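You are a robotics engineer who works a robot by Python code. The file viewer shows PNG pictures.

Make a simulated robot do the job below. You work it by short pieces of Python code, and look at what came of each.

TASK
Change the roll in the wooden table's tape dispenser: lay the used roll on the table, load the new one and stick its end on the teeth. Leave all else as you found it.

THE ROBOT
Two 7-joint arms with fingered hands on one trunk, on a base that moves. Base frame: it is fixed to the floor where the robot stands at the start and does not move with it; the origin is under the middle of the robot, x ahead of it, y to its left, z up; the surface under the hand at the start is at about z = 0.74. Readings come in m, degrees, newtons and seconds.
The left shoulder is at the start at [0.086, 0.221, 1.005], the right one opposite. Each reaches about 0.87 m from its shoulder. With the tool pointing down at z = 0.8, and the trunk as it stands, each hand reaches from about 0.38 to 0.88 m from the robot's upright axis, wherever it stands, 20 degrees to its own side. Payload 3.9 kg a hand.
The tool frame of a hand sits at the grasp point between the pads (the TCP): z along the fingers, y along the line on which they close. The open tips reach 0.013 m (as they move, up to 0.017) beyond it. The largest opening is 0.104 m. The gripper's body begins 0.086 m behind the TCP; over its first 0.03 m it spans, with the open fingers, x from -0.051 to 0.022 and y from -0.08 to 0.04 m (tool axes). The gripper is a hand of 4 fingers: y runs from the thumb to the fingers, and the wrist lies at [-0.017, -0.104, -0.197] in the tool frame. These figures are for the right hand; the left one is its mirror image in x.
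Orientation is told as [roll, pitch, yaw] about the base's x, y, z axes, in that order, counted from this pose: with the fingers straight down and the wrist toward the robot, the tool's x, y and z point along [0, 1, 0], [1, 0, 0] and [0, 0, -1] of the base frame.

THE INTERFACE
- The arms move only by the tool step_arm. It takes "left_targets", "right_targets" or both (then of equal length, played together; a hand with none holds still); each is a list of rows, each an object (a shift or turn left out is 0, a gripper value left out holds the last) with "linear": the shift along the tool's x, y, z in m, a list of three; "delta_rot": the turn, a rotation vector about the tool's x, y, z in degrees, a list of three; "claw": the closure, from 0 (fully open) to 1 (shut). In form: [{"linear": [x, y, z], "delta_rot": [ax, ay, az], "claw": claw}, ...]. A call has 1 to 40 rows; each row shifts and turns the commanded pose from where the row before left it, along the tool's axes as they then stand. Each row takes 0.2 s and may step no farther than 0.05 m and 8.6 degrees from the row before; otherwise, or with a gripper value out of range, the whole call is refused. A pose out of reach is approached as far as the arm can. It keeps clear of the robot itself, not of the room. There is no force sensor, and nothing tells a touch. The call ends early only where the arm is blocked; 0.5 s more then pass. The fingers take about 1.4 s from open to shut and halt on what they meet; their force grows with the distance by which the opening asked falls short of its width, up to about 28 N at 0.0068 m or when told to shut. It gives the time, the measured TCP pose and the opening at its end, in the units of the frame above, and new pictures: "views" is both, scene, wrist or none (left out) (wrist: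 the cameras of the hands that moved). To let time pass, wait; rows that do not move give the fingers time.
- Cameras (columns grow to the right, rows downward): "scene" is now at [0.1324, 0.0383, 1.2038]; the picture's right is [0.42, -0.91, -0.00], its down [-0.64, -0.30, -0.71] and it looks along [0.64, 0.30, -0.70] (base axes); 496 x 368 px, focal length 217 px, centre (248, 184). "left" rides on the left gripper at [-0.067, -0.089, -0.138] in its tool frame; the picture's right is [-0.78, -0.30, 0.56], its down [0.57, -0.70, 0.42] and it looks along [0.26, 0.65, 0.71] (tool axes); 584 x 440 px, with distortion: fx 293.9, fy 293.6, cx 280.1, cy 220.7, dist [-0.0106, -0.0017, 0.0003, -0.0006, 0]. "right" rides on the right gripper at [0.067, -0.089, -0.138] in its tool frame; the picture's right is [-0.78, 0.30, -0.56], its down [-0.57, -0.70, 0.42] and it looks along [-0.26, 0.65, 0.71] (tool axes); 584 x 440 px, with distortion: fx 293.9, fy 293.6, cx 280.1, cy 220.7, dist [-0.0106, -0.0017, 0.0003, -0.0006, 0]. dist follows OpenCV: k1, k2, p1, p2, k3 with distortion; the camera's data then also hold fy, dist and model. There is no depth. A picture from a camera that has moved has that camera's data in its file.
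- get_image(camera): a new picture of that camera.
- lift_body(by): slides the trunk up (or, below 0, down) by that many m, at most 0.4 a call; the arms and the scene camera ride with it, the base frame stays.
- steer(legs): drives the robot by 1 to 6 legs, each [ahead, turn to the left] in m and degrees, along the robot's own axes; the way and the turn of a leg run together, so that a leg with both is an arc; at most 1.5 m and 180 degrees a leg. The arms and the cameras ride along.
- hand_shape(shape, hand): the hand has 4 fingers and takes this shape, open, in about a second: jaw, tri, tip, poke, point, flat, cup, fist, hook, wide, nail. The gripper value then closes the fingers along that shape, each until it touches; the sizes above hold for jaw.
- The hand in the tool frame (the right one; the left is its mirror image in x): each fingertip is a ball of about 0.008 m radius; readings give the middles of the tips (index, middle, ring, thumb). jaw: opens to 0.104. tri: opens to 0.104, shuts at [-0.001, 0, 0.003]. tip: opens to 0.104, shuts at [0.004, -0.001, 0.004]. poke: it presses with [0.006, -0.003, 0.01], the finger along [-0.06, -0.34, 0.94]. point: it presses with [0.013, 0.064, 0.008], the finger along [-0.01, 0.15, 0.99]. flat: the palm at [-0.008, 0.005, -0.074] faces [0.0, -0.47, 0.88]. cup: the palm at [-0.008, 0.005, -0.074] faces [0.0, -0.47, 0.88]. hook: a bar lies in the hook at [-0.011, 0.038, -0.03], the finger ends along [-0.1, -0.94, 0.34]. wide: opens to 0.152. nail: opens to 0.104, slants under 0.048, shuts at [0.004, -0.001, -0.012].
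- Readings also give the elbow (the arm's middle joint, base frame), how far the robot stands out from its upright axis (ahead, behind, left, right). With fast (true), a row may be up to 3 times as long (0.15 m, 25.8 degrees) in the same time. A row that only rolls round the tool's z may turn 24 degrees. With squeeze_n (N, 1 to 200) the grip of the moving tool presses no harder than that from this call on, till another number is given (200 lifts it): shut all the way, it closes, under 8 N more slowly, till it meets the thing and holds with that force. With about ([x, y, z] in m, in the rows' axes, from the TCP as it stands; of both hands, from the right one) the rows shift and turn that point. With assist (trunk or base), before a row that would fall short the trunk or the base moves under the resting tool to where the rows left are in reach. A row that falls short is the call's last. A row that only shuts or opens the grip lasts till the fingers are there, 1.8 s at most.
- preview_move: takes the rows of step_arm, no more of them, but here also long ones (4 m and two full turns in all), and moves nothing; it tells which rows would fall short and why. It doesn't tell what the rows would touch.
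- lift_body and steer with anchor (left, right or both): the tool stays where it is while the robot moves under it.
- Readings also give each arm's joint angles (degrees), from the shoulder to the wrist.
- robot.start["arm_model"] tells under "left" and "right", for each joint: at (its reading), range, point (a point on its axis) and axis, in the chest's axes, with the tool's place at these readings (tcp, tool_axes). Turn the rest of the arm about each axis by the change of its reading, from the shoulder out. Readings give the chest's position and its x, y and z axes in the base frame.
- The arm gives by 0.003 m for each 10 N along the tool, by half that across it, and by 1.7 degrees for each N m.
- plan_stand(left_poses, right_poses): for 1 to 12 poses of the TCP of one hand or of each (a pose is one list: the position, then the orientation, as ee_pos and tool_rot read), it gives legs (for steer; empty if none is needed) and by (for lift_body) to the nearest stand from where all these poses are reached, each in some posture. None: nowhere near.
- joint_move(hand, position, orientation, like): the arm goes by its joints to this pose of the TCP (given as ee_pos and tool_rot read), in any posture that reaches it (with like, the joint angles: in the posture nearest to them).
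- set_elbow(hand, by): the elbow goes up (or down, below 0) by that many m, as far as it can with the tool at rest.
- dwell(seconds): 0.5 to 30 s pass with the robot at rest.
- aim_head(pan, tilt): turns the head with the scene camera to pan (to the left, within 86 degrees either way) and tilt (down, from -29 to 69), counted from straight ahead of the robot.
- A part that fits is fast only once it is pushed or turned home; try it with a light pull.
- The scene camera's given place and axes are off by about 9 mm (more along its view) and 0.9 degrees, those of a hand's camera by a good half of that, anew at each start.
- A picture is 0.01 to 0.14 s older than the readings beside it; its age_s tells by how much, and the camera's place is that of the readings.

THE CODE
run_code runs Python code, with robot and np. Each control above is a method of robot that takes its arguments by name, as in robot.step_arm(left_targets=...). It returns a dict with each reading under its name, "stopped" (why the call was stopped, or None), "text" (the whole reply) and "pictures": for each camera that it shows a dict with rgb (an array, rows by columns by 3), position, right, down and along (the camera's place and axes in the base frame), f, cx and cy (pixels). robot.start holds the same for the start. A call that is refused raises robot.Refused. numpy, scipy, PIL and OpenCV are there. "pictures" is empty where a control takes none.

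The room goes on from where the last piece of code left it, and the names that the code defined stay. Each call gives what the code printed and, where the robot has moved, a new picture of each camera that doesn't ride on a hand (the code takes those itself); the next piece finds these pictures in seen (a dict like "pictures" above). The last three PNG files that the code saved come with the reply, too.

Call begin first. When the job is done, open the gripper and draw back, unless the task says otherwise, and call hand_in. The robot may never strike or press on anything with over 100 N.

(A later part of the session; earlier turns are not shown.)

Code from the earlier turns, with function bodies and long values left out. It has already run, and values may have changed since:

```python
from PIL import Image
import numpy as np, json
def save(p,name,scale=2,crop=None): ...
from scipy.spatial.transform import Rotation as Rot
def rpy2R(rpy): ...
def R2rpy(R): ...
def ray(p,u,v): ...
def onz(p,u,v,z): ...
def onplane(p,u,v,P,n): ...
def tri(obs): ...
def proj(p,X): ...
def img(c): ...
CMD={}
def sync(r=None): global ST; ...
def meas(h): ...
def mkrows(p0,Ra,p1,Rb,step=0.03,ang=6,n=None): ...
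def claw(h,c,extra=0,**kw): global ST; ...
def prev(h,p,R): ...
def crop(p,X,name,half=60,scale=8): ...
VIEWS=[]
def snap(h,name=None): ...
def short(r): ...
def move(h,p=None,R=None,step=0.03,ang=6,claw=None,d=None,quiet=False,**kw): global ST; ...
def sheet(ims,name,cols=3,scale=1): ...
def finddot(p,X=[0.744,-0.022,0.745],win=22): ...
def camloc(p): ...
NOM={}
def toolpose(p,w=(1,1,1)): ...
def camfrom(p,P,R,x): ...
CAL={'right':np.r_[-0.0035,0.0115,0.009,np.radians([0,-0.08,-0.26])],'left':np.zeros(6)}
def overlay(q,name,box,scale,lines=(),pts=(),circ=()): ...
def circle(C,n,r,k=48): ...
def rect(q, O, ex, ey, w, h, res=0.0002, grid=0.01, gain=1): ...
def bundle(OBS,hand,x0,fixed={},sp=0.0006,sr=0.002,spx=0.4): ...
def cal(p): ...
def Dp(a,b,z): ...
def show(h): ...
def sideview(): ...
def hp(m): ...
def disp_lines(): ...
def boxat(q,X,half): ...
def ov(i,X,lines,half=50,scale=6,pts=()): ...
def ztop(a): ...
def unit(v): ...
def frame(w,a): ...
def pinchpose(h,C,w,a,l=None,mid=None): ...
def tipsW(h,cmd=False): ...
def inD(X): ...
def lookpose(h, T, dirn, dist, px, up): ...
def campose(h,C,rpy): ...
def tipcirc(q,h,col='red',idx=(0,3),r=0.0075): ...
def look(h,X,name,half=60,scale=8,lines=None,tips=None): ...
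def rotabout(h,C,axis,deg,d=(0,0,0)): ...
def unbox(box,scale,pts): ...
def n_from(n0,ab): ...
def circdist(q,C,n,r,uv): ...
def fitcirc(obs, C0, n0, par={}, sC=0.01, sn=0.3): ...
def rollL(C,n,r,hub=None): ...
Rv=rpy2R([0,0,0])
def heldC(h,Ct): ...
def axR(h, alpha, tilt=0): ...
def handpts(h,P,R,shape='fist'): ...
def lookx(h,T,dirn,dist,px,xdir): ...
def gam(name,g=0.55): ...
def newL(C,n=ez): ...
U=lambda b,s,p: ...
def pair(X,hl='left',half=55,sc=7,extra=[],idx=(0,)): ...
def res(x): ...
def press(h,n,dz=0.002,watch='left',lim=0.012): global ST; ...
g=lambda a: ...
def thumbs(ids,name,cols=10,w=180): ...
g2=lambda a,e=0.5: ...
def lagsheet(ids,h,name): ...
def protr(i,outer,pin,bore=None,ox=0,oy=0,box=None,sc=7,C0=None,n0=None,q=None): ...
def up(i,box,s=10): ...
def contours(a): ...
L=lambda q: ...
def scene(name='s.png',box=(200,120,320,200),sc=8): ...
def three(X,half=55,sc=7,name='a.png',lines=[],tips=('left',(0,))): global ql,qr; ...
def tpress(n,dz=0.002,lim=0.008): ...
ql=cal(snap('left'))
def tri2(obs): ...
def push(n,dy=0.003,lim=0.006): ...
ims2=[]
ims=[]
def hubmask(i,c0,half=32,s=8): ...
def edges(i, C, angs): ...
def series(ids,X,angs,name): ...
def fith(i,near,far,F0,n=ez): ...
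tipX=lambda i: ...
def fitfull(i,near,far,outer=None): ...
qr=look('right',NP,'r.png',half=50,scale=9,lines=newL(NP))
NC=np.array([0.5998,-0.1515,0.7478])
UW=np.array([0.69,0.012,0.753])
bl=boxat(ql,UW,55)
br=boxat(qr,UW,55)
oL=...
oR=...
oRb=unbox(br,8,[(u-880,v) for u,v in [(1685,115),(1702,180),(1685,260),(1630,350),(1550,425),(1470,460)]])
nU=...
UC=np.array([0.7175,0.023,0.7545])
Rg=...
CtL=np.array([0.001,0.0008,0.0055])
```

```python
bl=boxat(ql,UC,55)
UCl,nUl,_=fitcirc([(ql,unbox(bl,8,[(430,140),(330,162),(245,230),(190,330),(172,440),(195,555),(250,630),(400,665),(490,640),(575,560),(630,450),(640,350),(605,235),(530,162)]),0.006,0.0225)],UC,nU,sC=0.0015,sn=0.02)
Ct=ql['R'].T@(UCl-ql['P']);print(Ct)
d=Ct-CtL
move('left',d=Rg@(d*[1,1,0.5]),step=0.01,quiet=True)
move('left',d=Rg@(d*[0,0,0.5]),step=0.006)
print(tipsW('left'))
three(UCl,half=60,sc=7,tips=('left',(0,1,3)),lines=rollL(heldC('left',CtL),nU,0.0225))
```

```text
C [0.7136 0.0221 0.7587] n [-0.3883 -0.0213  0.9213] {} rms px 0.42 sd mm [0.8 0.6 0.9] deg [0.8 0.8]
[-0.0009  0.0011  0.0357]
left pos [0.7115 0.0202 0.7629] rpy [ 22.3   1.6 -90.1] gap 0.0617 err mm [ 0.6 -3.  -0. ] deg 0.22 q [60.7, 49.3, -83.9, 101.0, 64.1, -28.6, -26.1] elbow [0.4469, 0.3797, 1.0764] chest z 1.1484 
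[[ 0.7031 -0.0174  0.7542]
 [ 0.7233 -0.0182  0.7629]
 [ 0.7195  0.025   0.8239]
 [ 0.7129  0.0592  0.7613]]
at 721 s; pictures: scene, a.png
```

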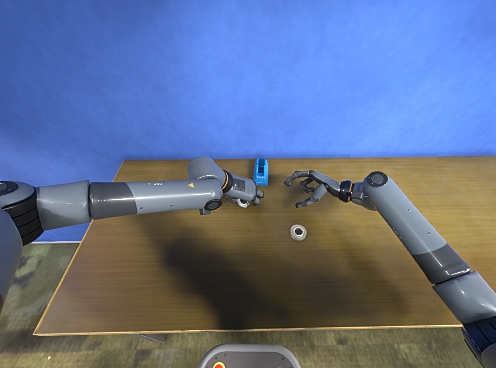

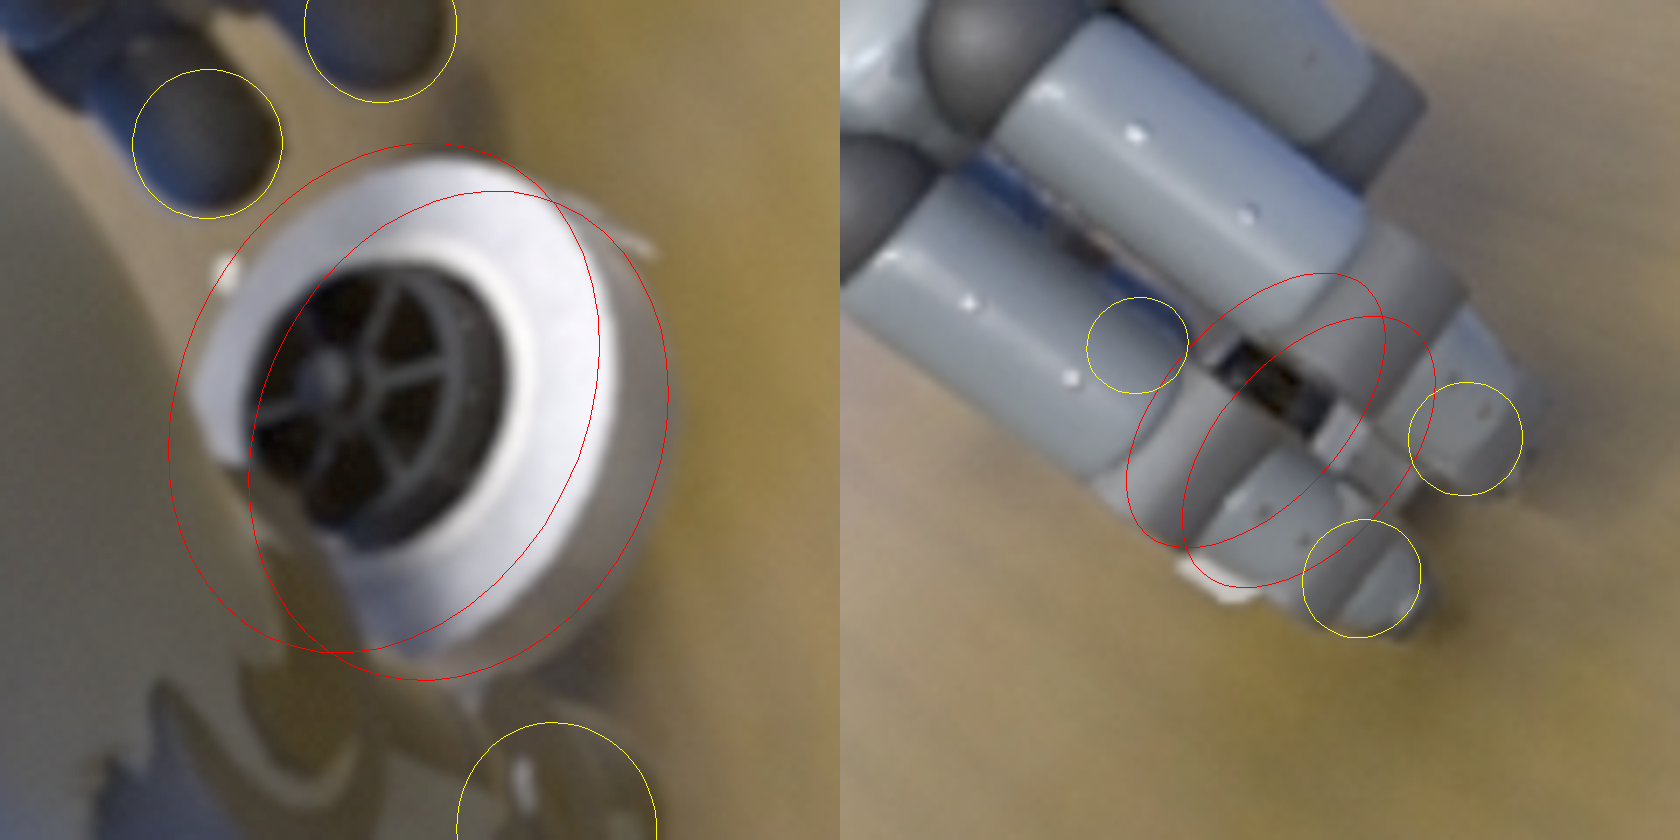

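```python
move('left',d=Rg@np.array([0,0,0.0015]),quiet=True)
claw('left',0.53,extra=2,squeeze_n=8)
claw('left',1.0,extra=3,squeeze_n=8)
move('left',d=[0,0,0.04],step=0.01)
ql=cal(snap('left'));X=ql['P']+ql['R']@CtL;bl=boxat(ql,X,55)
Image.fromarray(g2(np.array(overlay(ql,None,bl,8,lines=rollL(X,-ql['R'][:,2],0.0225))),0.7)).save('a.png')
for i in (127,128,129):
    v=VIEWS[i];print(i,v['hand'],np.round(v['cmd'][0],4),np.round(R2rpy(v['cmd'][1]),1))
print(NOM,CAL)
```

```text
left gap 0.0485 tips [[-0.0094, 0.0323, 0.004], [0.0112, 0.0318, 0.0041], [0.0305, -0.0065, -0.0533], [0.0001, -0.0332, 0.0025]] None
left gap 0.0366 tips [[-0.0092, 0.0255, 0.0039], [0.0113, 0.0261, 0.0046], [0.0304, -0.0074, -0.0615], [-0.0007, -0.0291, 0.0028]] None
left pos [0.7113 0.0226 0.8017] rpy [ 22.3   1.6 -90.1] gap 0.0374 err mm [-0.1 -0.7  0.2] deg 0.22 q [65.0, 52.9, -83.5, 105.5, 67.5, -30.8, -24.9] elbow [0.4503, 0.3893, 1.1003] chest z 1.1476 
127 right [ 0.68 -0.2   0.9 ] [0. 0. 0.]
128 right [ 0.6913 -0.0727  0.9178] [ 5.8 14.9  2.7]
129 right [ 0.6913 -0.0727  0.9178] [ 5.8 14.9  2.7]
{'right': (array([ 0.067, -0.089, -0.138]), array([[-0.7755, -0.573 , -0.265 ],
       [ 0.2965, -0.7012,  0.6483],
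       [-0.5573,  0.4242,  0.7138]])), 'left': (array([-0.067, -0.089, -0.138]), array([[-0.7755,  0.573 ,  0.265 ],
       [-0.2965, -0.7012,  0.6483],
       [ 0.5573,  0.4242,  0.7138]]))} {'right': array([-0.0042,  0.0125,  0.0087, -0.002 , -0.0053, -0.003 ]), 'left': array([ 0.0003, -0.0019, -0.0015,  0.0002,  0.0014, -0.0009])}
at 726 s; pictures: scene, a.png
```

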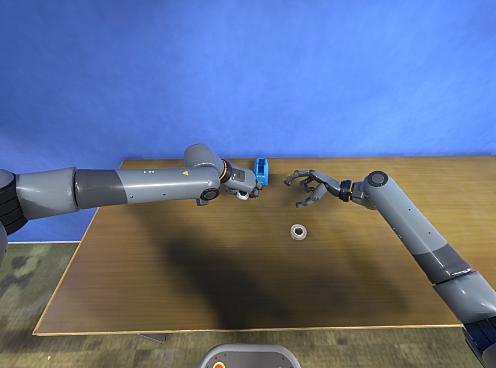

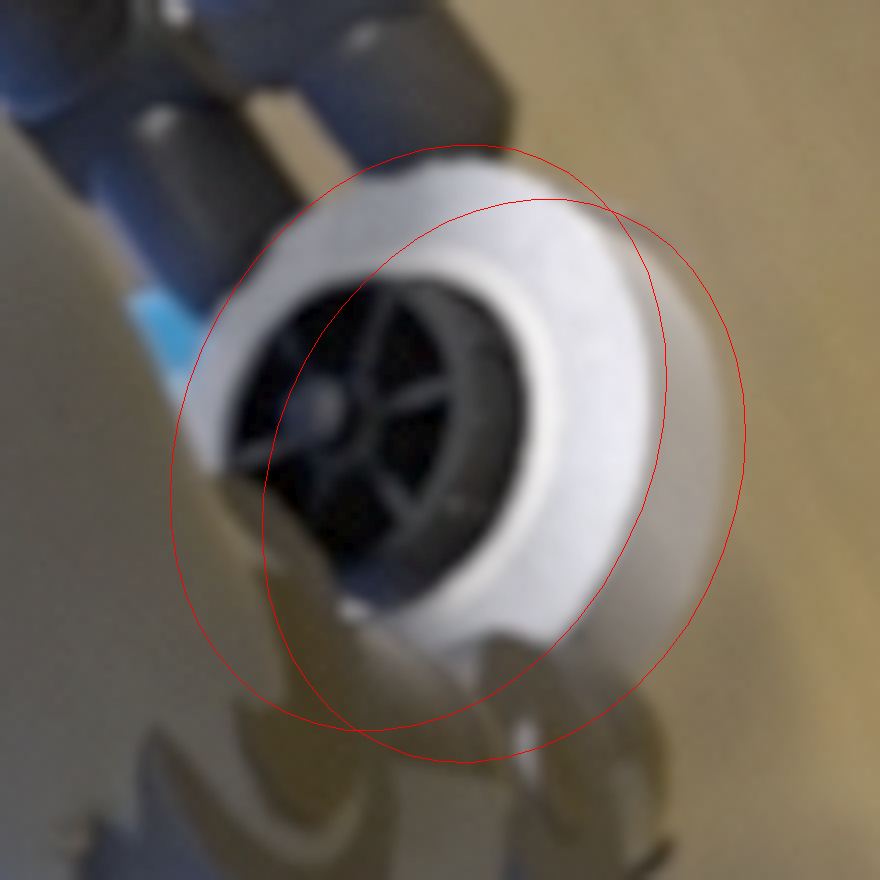

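```python
CtL=np.array([0.0015,-0.0005,0.0055])
Rl0=axR('left',-10)
HI=np.array([0.64,0.03,0.95])
move('right',[0.70,-0.16,0.88],[20,0,5],quiet=True)
move('right',[0.70,-0.14,0.87],Rv,quiet=True)
move('left',[0.68,0.10,0.90],[-10,0,-50],step=0.02,ang=5,quiet=True)
r=prev('left',HI-Rl0@CtL,Rl0)
move('left',HI-Rl0@CtL,Rl0,step=0.015,ang=4)
UC=heldC('left',CtL)
P,R=campose('right',UC+[-0.035,-0.022,0.07],[0,0,0]);print(P)
move('right',P+[0,-0.03,0.0],R,step=0.02,quiet=True)
move('right',P,R,step=0.01)
qr=cal(snap('right'));Image.fromarray(g2(np.array(overlay(qr,None,(0,0,584,440),2)),0.55)).save('a.png')
```

```text
every row is in reach
left fingertips at the last pose, as now bent (base frame): [[0.663, 0.031, 0.965], [0.668, 0.031, 0.945], [0.642, 0.1, 0.921], [0.612, 0.032, 0.947]]
left pos [0.64   0.0333 0.9521] rpy [-90.   -9.6   0. ] gap 0.0374 err mm [-0.2 -2.2  0.5] deg 0.4 q [7.2, 51.4, -25.3, 119.4, 138.5, -12.8, -5.6] elbow [0.2617, 0.4393, 0.9638] chest z 1.1453 
[ 0.6812 -0.057   0.8912]
right pos [ 0.6825 -0.0561  0.8919] rpy [-0.1  0.   0.5] gap 0.0631 err mm [1.3 0.9 0.7] deg 0.51 q [42.1, 40.0, -52.8, 118.7, 24.3, -90.1, 68.8] elbow [0.4111, -0.3645, 0.9957] chest z 1.147
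at 739 s; pictures: scene, a.png
```

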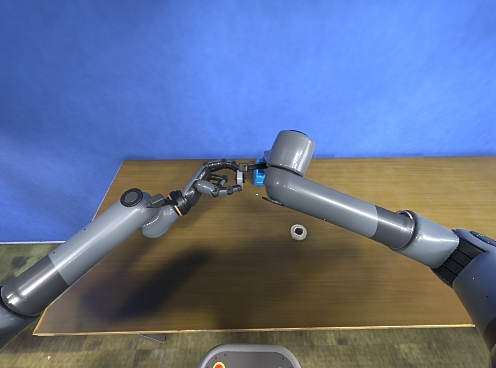

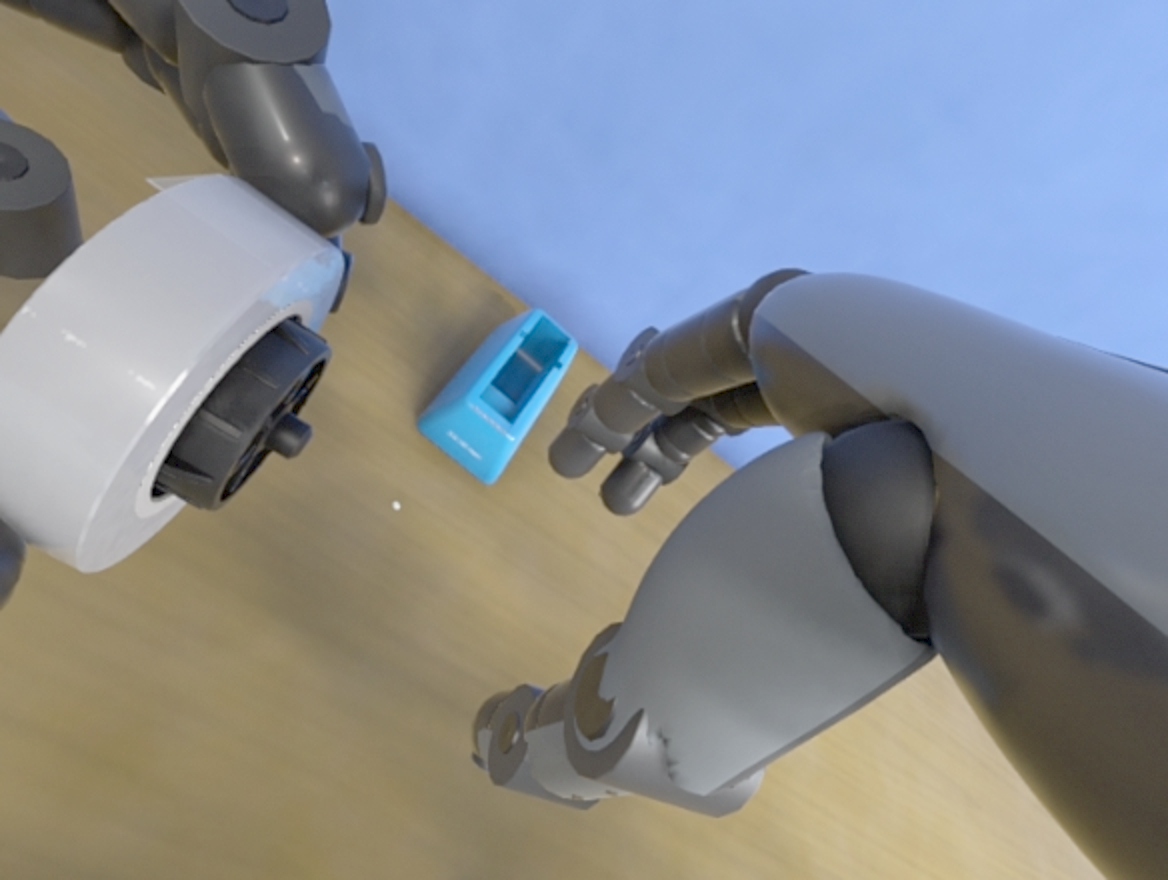

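```python
def closeup(off,rpy,n=4):
    P,R=campose('right',UC+np.array(off),rpy);move('right',P,R,step=0.01,ang=4,quiet=True)
    a=np.mean([snap('right')['rgb'].astype(float) for _ in range(n)],0);q=cal(VIEWS[-1])
    return a,q
def crop(a,q,X,half,sc,e=0.45,lines=()):
    q2=dict(q);q2['rgb']=g2(a,e);return np.array(overlay(q2,None,boxat(q,X,half),sc,lines=lines))
Xe=UC+np.array([0,-0.009,0])
a1,q1=closeup([-0.022,-0.012,0.042],[0,0,10])
a2,q2=closeup([-0.020,-0.035,0.030],[30,0,10])
sheet([crop(a1,q1,Xe,110,4),crop(a2,q2,Xe,110,4)],'a.png',2)
```

```text
at 742 s; pictures: scene, a.png
```

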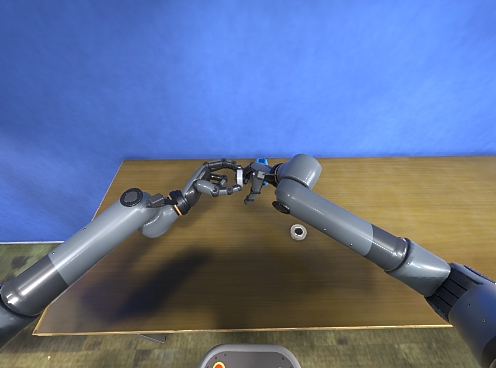

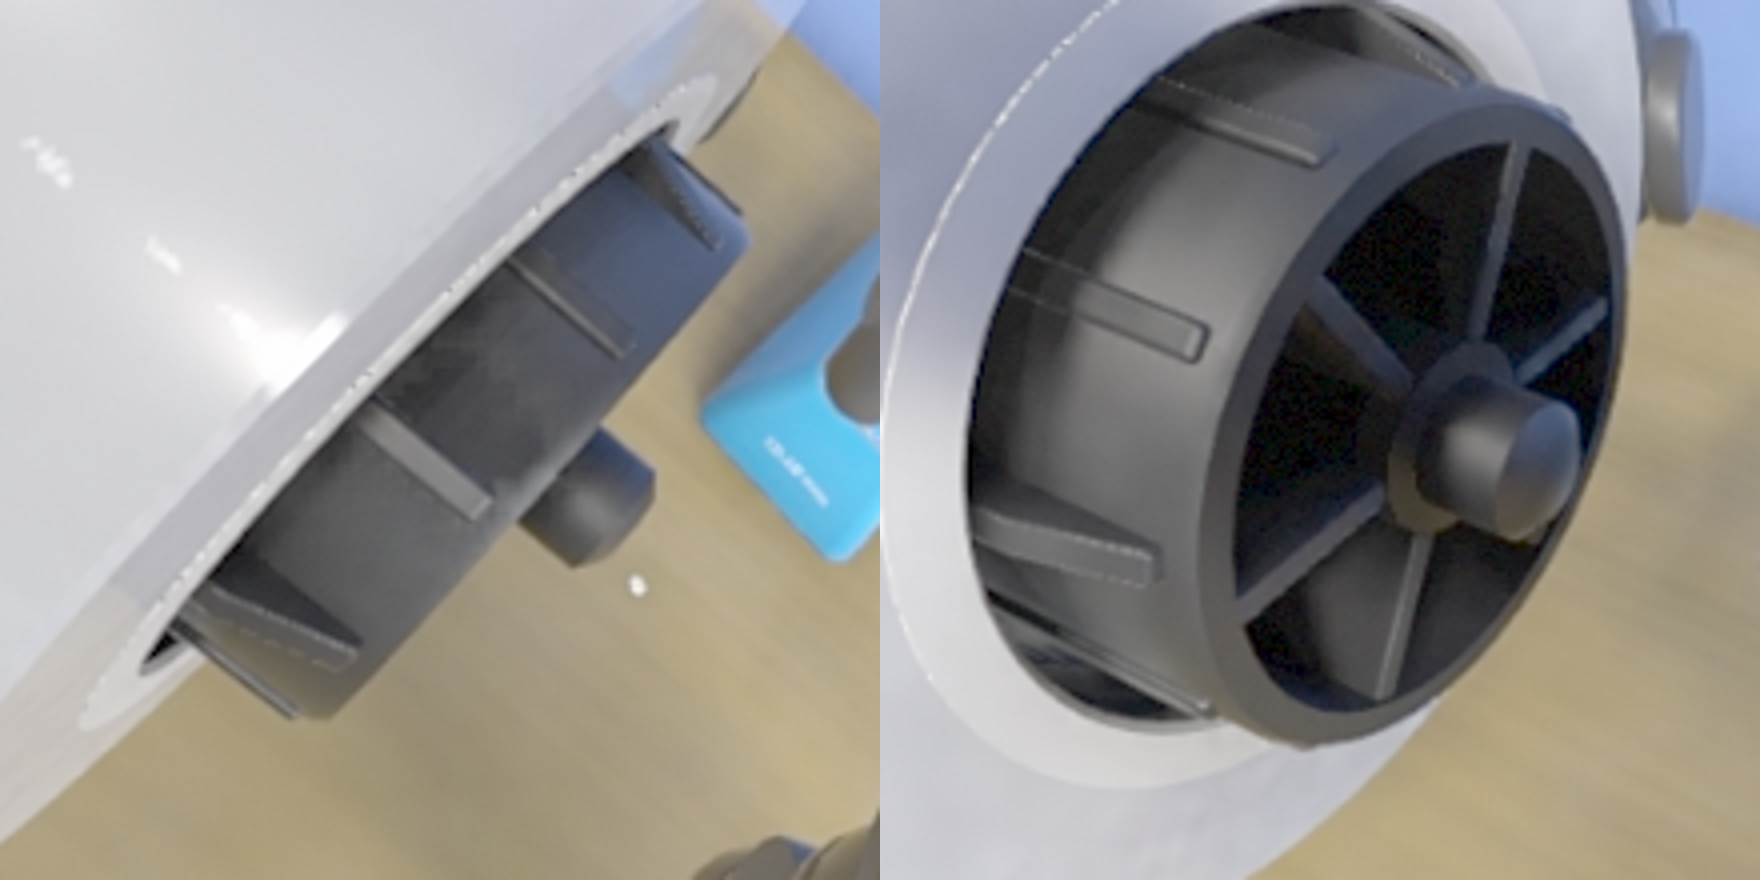

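```python
BASE=(a1,q1,a2,q2)
move('right',d=[0,-0.06,0.01],step=0.02,quiet=True)
Rkv=Rv@Rot.align_vectors([[0,0,1]],[unit(np.array([-0.06,-0.34,0.94]))])[0].as_matrix();print(R2rpy(Rkv))
move('right',[0.70,-0.12,0.80],Rkv,step=0.025)
claw('right',0.0,extra=2,squeeze_n=200)
ST=robot.hand_shape(shape='poke',hand='right');ST=robot.dwell(seconds=1)
tp=np.array(ST['right_fingertips'][0]);print(tp)
move('right',np.array([0.70,-0.12,0.756])-Rkv@tp,Rkv,step=0.015,quiet=True)
for i in range(9):
    move('right',d=[0,0,-0.002],quiet=True)
    er=meas('right')[0]-CMD['right'][0];t=np.array(ST['right_fingertips'][0])
    print(i,np.round(er*1000,1),t,np.round(tipsW('right')[0],4))
    if np.linalg.norm(t-tp)>0.003 or er[2]>0.004: break
move('right',d=[0,0,0.05],step=0.015,quiet=True);ST=robot.dwell(seconds=1);print(ST['right_fingertips'])
claw('left',1.0,extra=2,squeeze_n=22)
```

```text
[  3.6522 -19.8479  -0.6392]
right pos [ 0.7011 -0.1182  0.8007] rpy [  3.8 -20.   -0.4] gap 0.0631 err mm [1.1 1.8 0.7] deg 0.36 q [15.2, 41.6, -48.7, 112.7, -13.1, -58.1, 72.3] elbow [0.2945, -0.3952, 0.9312] chest z 1.1478 
right gap 0.1037 tips [[0.0121, 0.0592, 0.0024], [-0.0117, 0.0597, 0.0037], [-0.0306, -0.0065, -0.0545], [-0.0004, -0.0604, 0.0013]] None
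[ 0.0063 -0.013  -0.0014]
0 [1.9 4.2 0.2] [ 0.0067 -0.0137 -0.0032] [ 0.7006 -0.1155  0.7557]
1 [ 1.4 -0.7  0.5] [ 0.0067 -0.0137 -0.0032] [ 0.7001 -0.1204  0.754 ]
2 [1. 0. 1.] [ 0.0067 -0.0137 -0.0032] [ 0.6997 -0.1197  0.7525]
3 [1.4 1.7 0.8] [ 0.0067 -0.0137 -0.0032] [ 0.7001 -0.1181  0.7502]
4 [0.9 1.4 0.5] [ 0.0067 -0.0137 -0.0032] [ 0.6996 -0.1183  0.748 ]
5 [1.  2.6 2.6] [ 0.0067 -0.0137 -0.0032] [ 0.6997 -0.1171  0.748 ]
6 [1.2 2.7 3.7] [ 0.0059 -0.0118 -0.0013] [ 0.7024 -0.1177  0.746 ]
7 [-0.2  2.9  6.9] [ 0.0067 -0.0083 -0.0009] [ 0.7044 -0.1167  0.748 ]
[[0.0065, -0.0124, -0.0032], [-0.0109, -0.0044, -0.0455], [-0.0302, -0.0068, -0.0537], [0.0178, -0.0017, -0.0337]]
left gap 0.0344 tips [[-0.0098, 0.0241, 0.0044], [0.0112, 0.0262, 0.0034], [0.0298, -0.0041, -0.064], [0.0013, -0.0279, 0.0031]] None
at 759 s; pictures: scene
```

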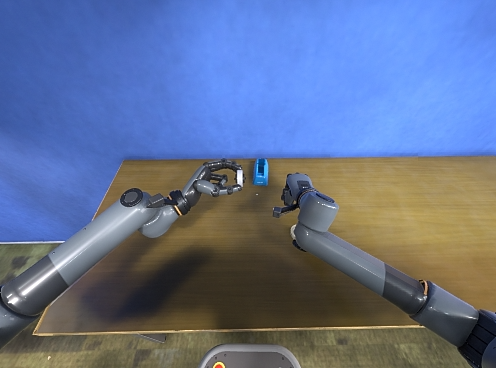

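```python
tp=np.array(ST['right_fingertips'][0])
T=NC+np.array([-0.006,-0.0185,0.006+0.007])
move('right',T+[0,0,0.03]-Rkv@tp,Rkv,step=0.025,quiet=True)
move('right',T+[0,0,0.004]-Rkv@tp,Rkv,step=0.012,quiet=True)
for i in range(6):
    move('right',d=[0,0,-0.0015],quiet=True)
    er=meas('right')[0]-CMD['right'][0];t=np.array(ST['right_fingertips'][0])
    print(i,np.round(er*1000,1),t,np.round(tipsW('right')[0],4))
    if np.linalg.norm(t-tp)>0.003 or er[2]>0.003: break
move('right',d=[0,0,0.03],step=0.015,quiet=True);ST=robot.dwell(seconds=1);print(ST['right_fingertips'])
qr=look('right',NC,'r.png',half=50,scale=8,lines=newL(NC))
```

```text
0 [ 1.8  0.2 -0.6] [ 0.0065 -0.0124 -0.0032] [ 0.5956 -0.1698  0.7627]
1 [ 1.6 -0.5  0.7] [ 0.0065 -0.0124 -0.0032] [ 0.5954 -0.1705  0.7625]
2 [1.9 0.8 0.7] [ 0.0065 -0.0124 -0.0032] [ 0.5957 -0.1692  0.761 ]
3 [2.1 0.9 1.9] [ 0.0048 -0.016  -0.0037] [ 0.5923 -0.1708  0.7598]
[[0.0056, -0.0136, -0.0032], [-0.0109, -0.0044, -0.0455], [-0.0302, -0.0068, -0.0537], [0.0171, -0.0031, -0.0353]]
at 767 s; pictures: scene, r.png
```

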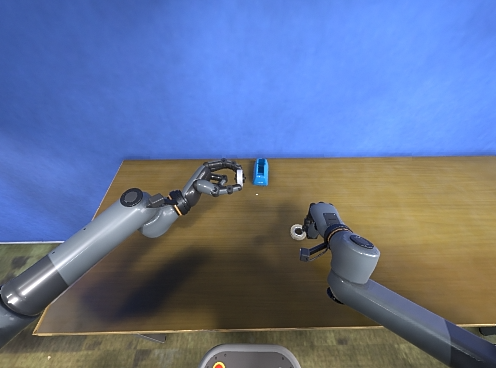

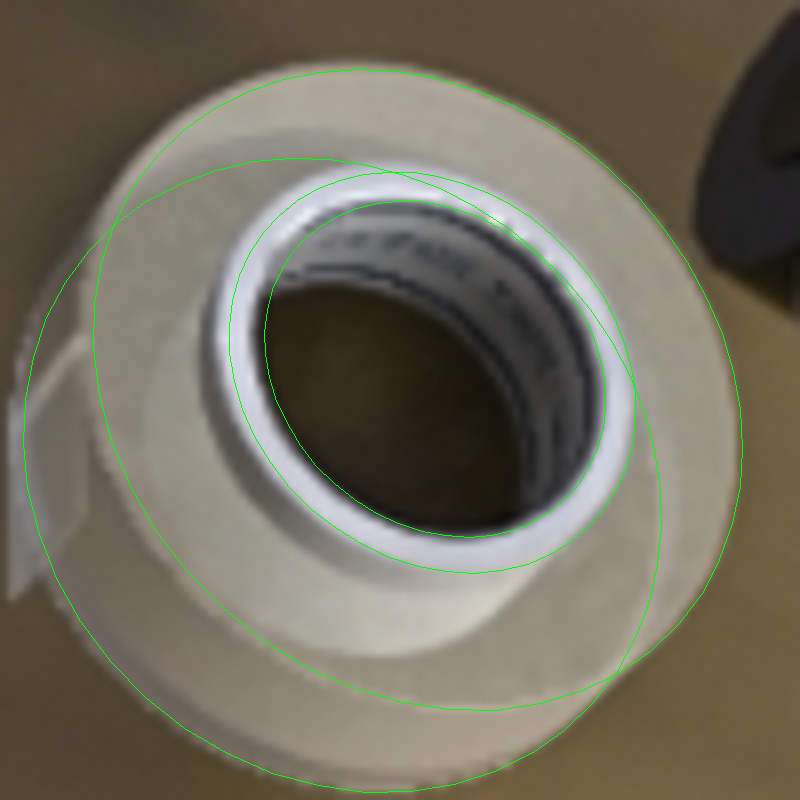

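```python
move('right',d=[0.03,0,0.07],step=0.03,quiet=True)
ST=robot.hand_shape(shape='point',hand='right');ST=robot.dwell(seconds=1.5)
tp=np.array(ST['right_fingertips'][0]);print(tp,ST['right_finger_gap'])
ql=cal(snap('left'));X=ql['P']+ql['R']@CtL;bl=boxat(ql,X,55)
Image.fromarray(g2(np.array(overlay(ql,None,bl,8,lines=rollL(X,-ql['R'][:,2],0.0225))),0.7)).save('b.png')
UC=heldC('left',CtL);PINw=UC+np.array([0,-0.016,0])
dpt=unit(np.array([-0.01,0.0,0.99]))
Rf=axR('right',-10)
r=prev('right',PINw+[0,-0.07,0]-Rf@tp,Rf)
move('right',PINw+[0,-0.09,0]-Rf@tp,Rf,step=0.025,ang=6,quiet=True)
move('right',PINw+[0,-0.022,0]-Rf@tp,Rf,step=0.02)
print(ST['right_fingertips'][0],tipsW('right')[0],PINw)
axl=[([PINw-[0,0.04,0],PINw+[0,0.02,0]],'red')]
three(PINw+[0,-0.005,0],half=60,sc=7,lines=axl,tips=('right',(0,)));scene(box=(220,152,280,197),sc=16);
```

```text
[0.0129 0.0622 0.0003] 0.096
every row is in reach
right fingertips at the last pose, as now bent (base frame): [[0.64, -0.057, 0.952], [0.577, -0.114, 0.916], [0.577, -0.118, 0.897], [0.608, -0.083, 0.952]]
right pos [ 0.5812 -0.0076  0.9263] rpy [89.8 -9.8  0.3] gap 0.096 err mm [ 0.7  2.5 -1.1] deg 0.39 q [0.1, 50.2, -44.5, 124.7, 33.9, 10.2, 81.5] elbow [0.2187, -0.4313, 0.9474] chest z 1.1475 
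[0.0129, 0.0622, 0.0003] [ 0.6403 -0.0069  0.9496] [0.6396 0.0122 0.9509]
at 776 s; pictures: scene, b.png, a.png, s.png
```

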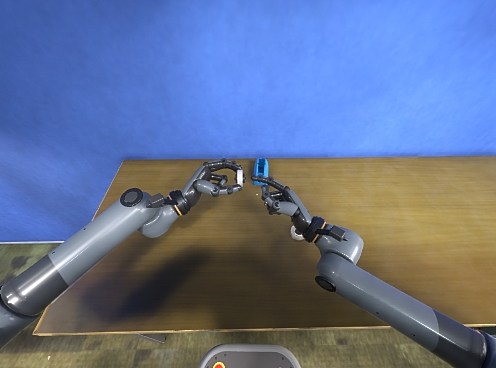

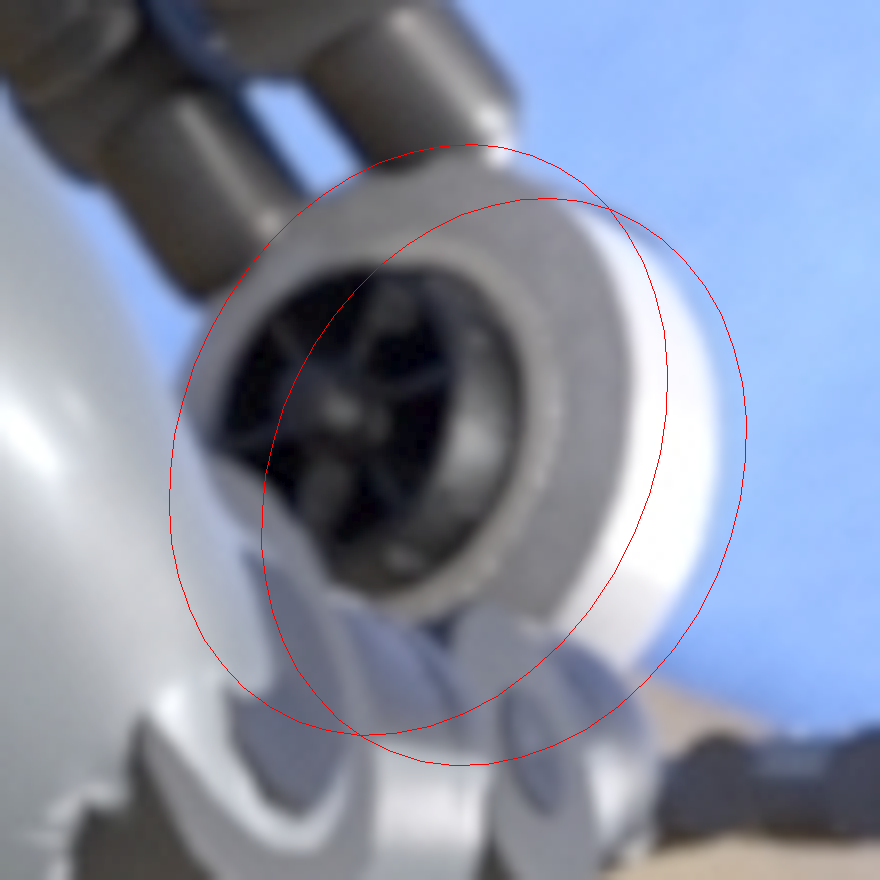

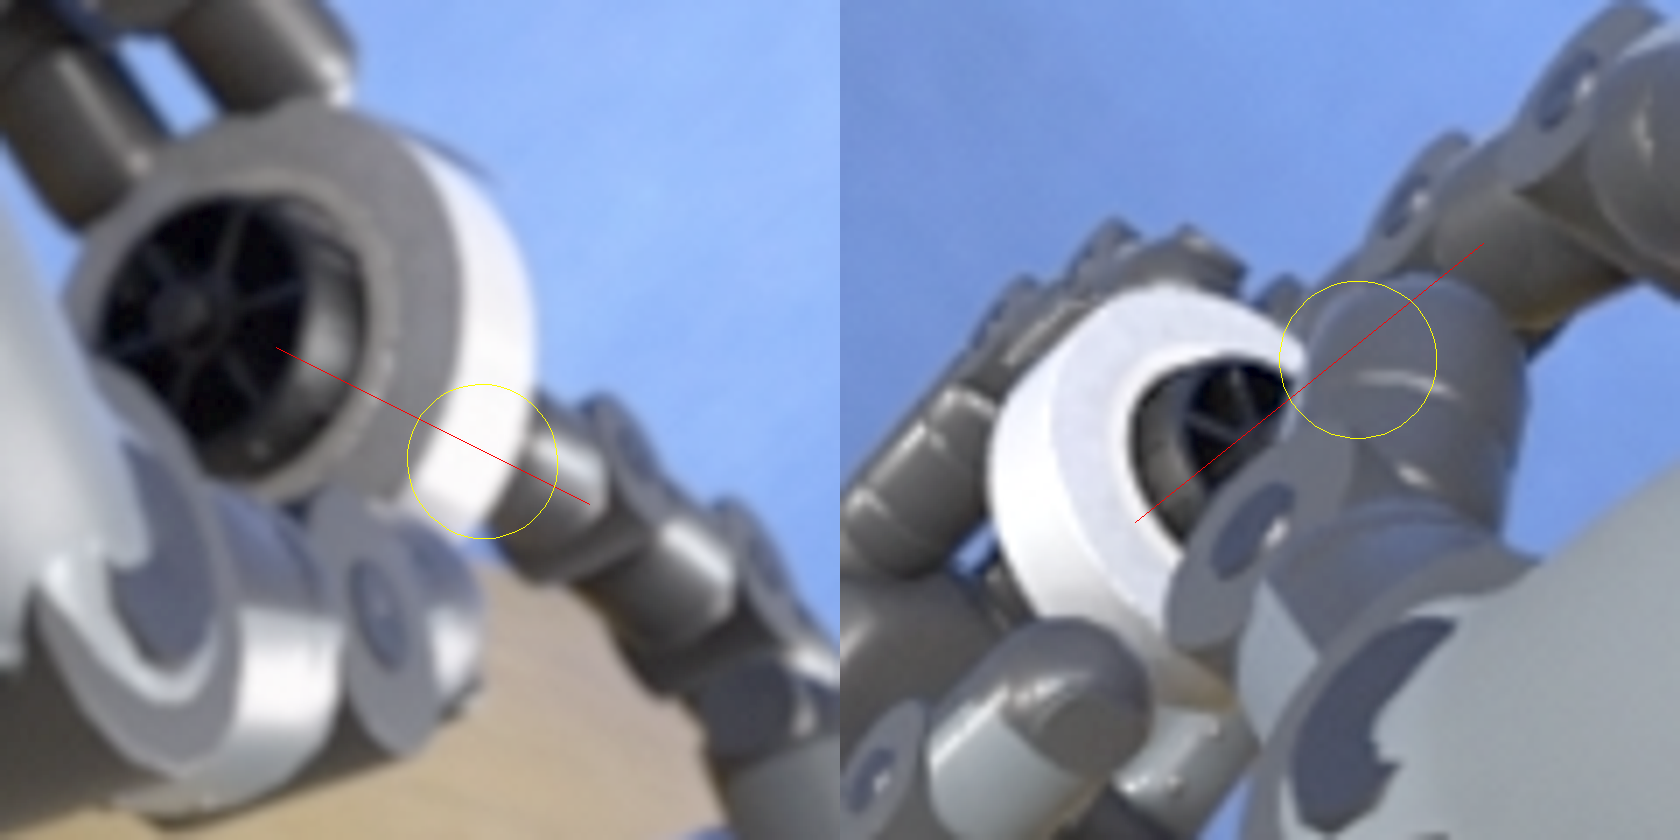

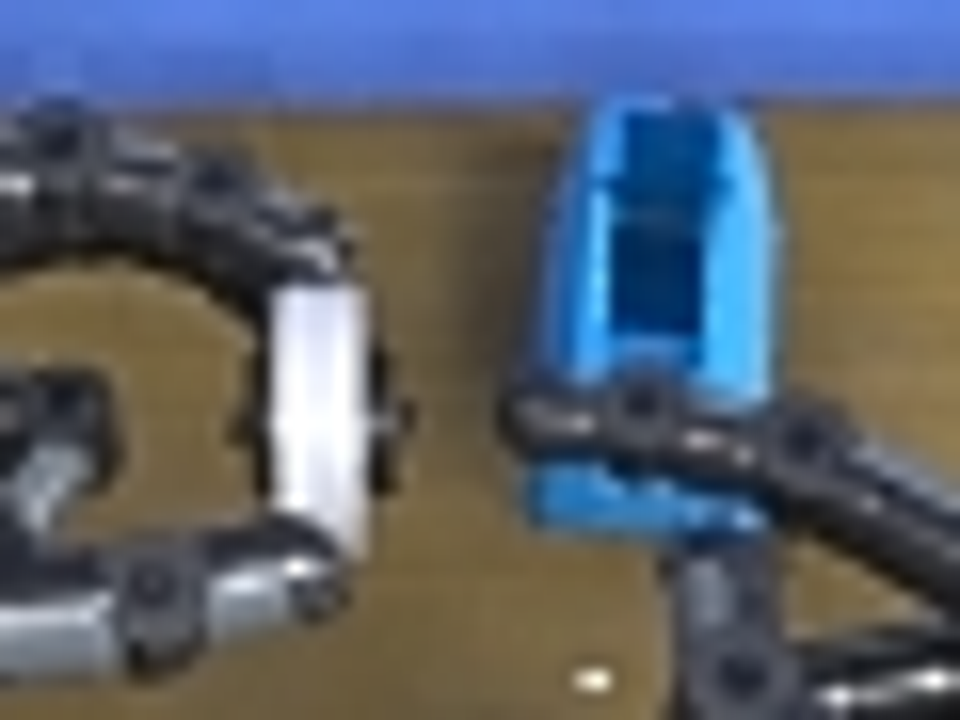

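```python
move('right',d=[0,-0.05,0],quiet=True)
move('left',d=[0.06,-0.02,-0.01],step=0.015)
UC=heldC('left',CtL);PINw=UC+np.array([0,-0.016,0])
Rf=axR('right',-10)@Rot.from_rotvec([0.24,0,0]).as_matrix();print(Rf@np.array([0,0.24,0.97]))
move('right',PINw+[0,-0.07,0]-Rf@tp,Rf,step=0.015,ang=3)
move('right',PINw+[0,-0.020,0]-Rf@tp-np.array([0.0007,0.002,-0.0005]),Rf,step=0.02)
print(ST['right_fingertips'][0],tipsW('right')[0],PINw)
axl=[([PINw-[0,0.04,0],PINw+[0,0.02,0]],'red')]
three(PINw+[0,-0.005,0],half=60,sc=7,lines=axl,tips=('right',(0,)));scene(box=(225,140,285,185),sc=16);
```

```text
left pos [0.7008 0.0156 0.9413] rpy [-90.   -9.8   0. ] gap 0.0336 err mm [ 0.6  0.1 -0.3] deg 0.2 q [17.5, 43.9, -29.4, 106.5, 135.0, -15.4, -4.0] elbow [0.3089, 0.4058, 0.9491] chest z 1.1475 
[0.0025 0.9992 0.0004]
right pos [ 0.6457 -0.0898  0.9176] rpy [87.6 -9.5 14.4] gap 0.096 err mm [2.3 1.2 1. ] deg 0.49 q [30.8, 66.9, -68.1, 100.8, 25.6, 40.7, 111.7] elbow [0.3231, -0.467, 1.0429] chest z 1.1475 
right pos [ 0.644 -0.041  0.916] rpy [87.6 -9.5 14.3] gap 0.096 err mm [ 1.3  2.  -1.1] deg 0.4 q [30.9, 61.4, -67.0, 102.7, 26.2, 33.6, 108.7] elbow [0.3387, -0.4496, 1.0232] chest z 1.1475 
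[0.0129, 0.0622, 0.0003] [ 0.7012 -0.0256  0.939 ] [ 0.7006 -0.0059  0.9397]
at 780 s; pictures: scene, a.png, s.png
```

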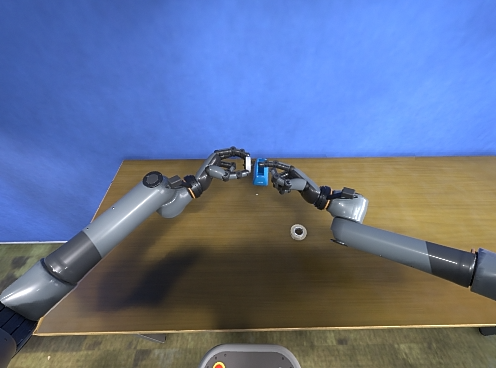

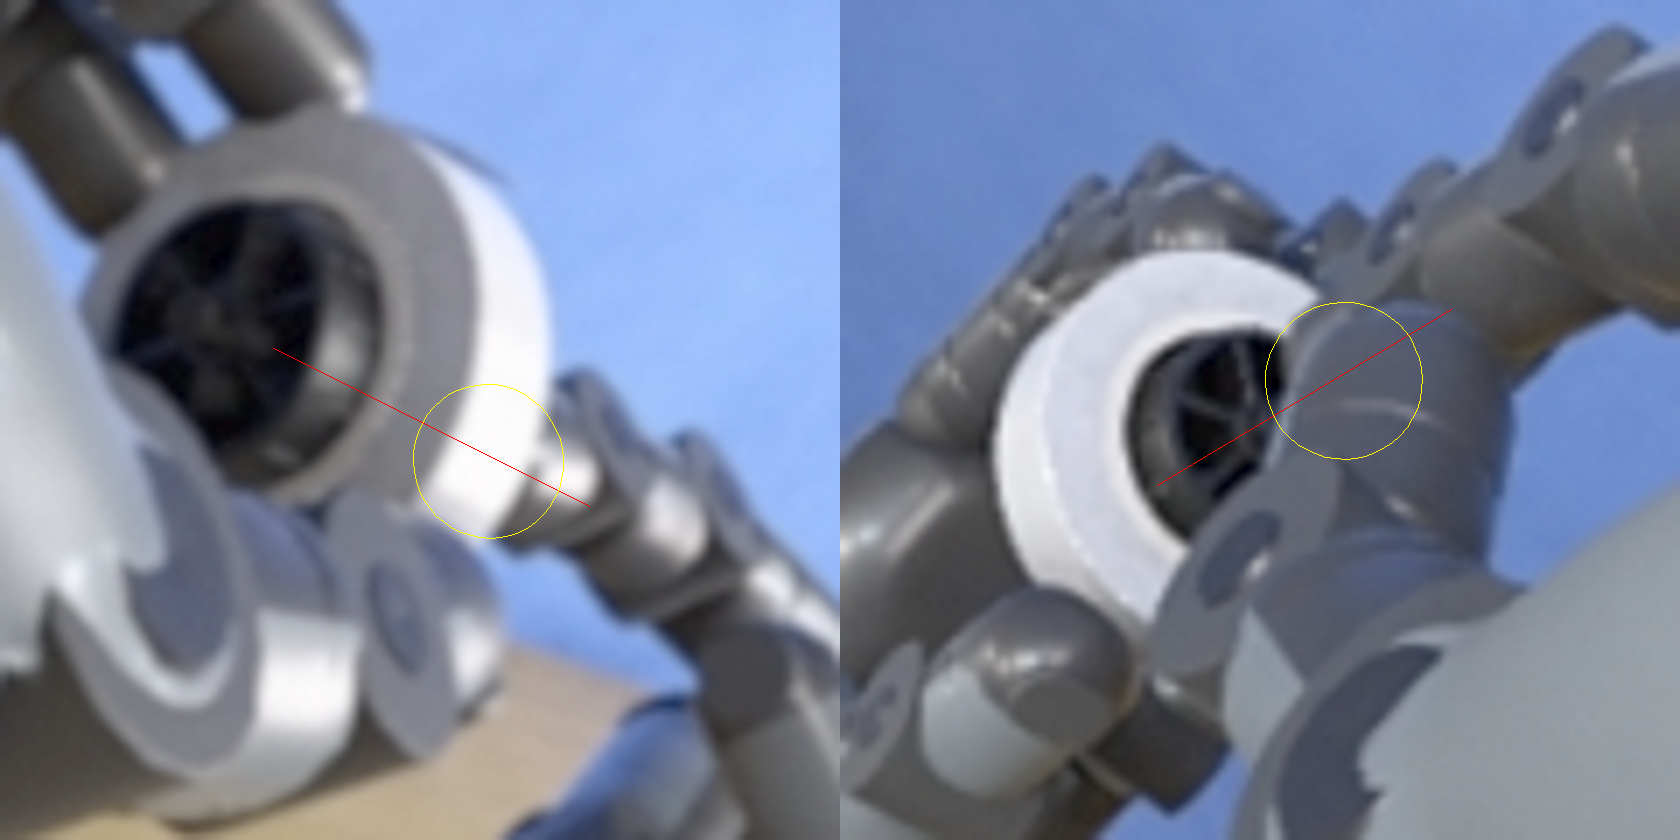

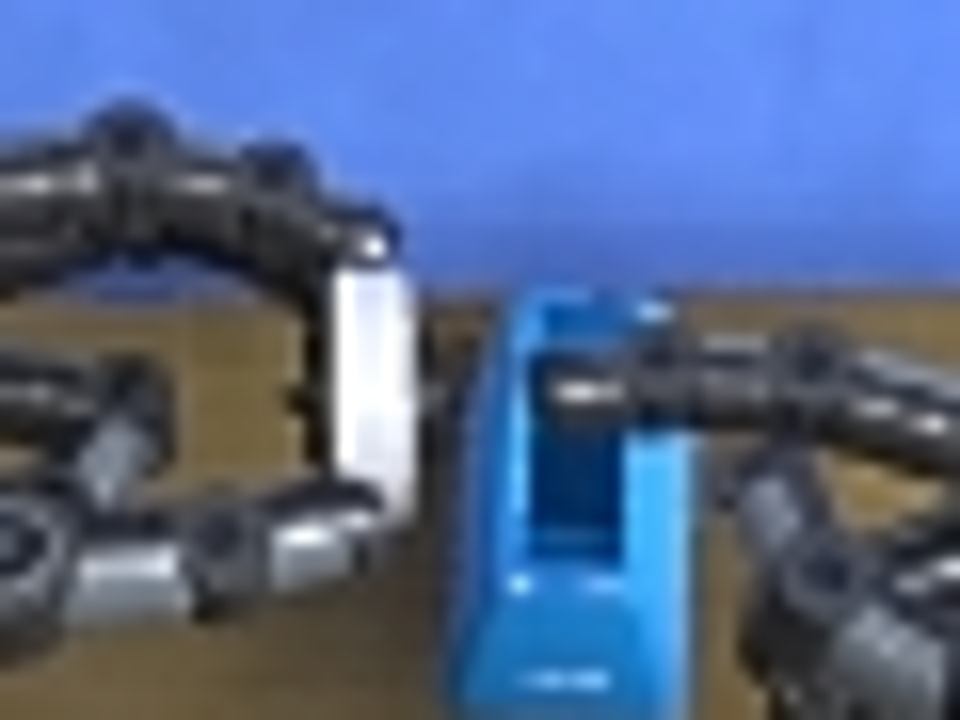

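```python
move('right',d=[-0.0015,0.010,0.0002],step=0.005,quiet=True)
bL=boxat(ql,UC,50)
def pushR(n,dy=0.002,lim=0.006):
    for i in range(n):
        move('right',d=[0,dy,0],quiet=True)
        el=meas('left')[0]-CMD['left'][0];er=meas('right')[0]-CMD['right'][0]
        print(i,'cmd y',round(CMD['right'][0][1],4),'lag L',np.round(el*1000,1),'lag R',np.round(er*1000,1),ST['left_finger_gap'],ST['right_fingertips'][0])
        q=cal(snap('left'));ims.append(g2(np.array(overlay(q,None,bL,4)),0.6))
        p=robot.get_image(camera='scene');pp=p['pictures']['scene'] if 'pictures' in p else p
        ims2.append(np.array(Image.fromarray(pp['rgb']).crop((232,147,272,183)).resize((400,360),Image.BICUBIC)))
        if (el[1]-er[1]+0.002)/2>lim: break
ims=[];ims2=[]
pushR(8)
sheet(ims,'a.png',4);sheet(ims2,'b.png',4)
```

```text
0 cmd y -0.031 lag L [ 0.7  0.1 -0.3] lag R [1.  1.2 1.9] 0.0333 [0.0129, 0.0622, 0.0003]
1 cmd y -0.029 lag L [ 0.8  0.5 -0.3] lag R [ 1.2 -0.3  0.9] 0.0333 [0.0129, 0.0622, 0.0003]
2 cmd y -0.027 lag L [ 0.2  0.  -1.6] lag R [0.6 0.7 0.9] 0.0334 [0.0129, 0.0622, 0.0003]
3 cmd y -0.025 lag L [ 0.2  1.8 -0.7] lag R [ 1.5 -0.3  0.3] 0.0337 [0.0132, 0.0628, 0.0002]
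4 cmd y -0.023 lag L [ 1.6  2.4 -0.9] lag R [ 1.5 -1.2  1.3] 0.0342 [0.0132, 0.0628, 0.0002]
5 cmd y -0.021 lag L [ 1.1  2.5 -1.1] lag R [ 1.4 -0.8  1.2] 0.0342 [0.0129, 0.0622, -0.0002]
6 cmd y -0.019 lag L [ 0.7  2.7 -1.1] lag R [ 1.3 -2.   1.8] 0.0342 [0.0127, 0.0627, 0.0002]
7 cmd y -0.017 lag L [ 2.2  3.6 -1.4] lag R [ 0.7 -1.9  2.1] 0.0343 [0.0128, 0.0638, -0.0001]
at 786 s; pictures: scene, a.png, b.png
```

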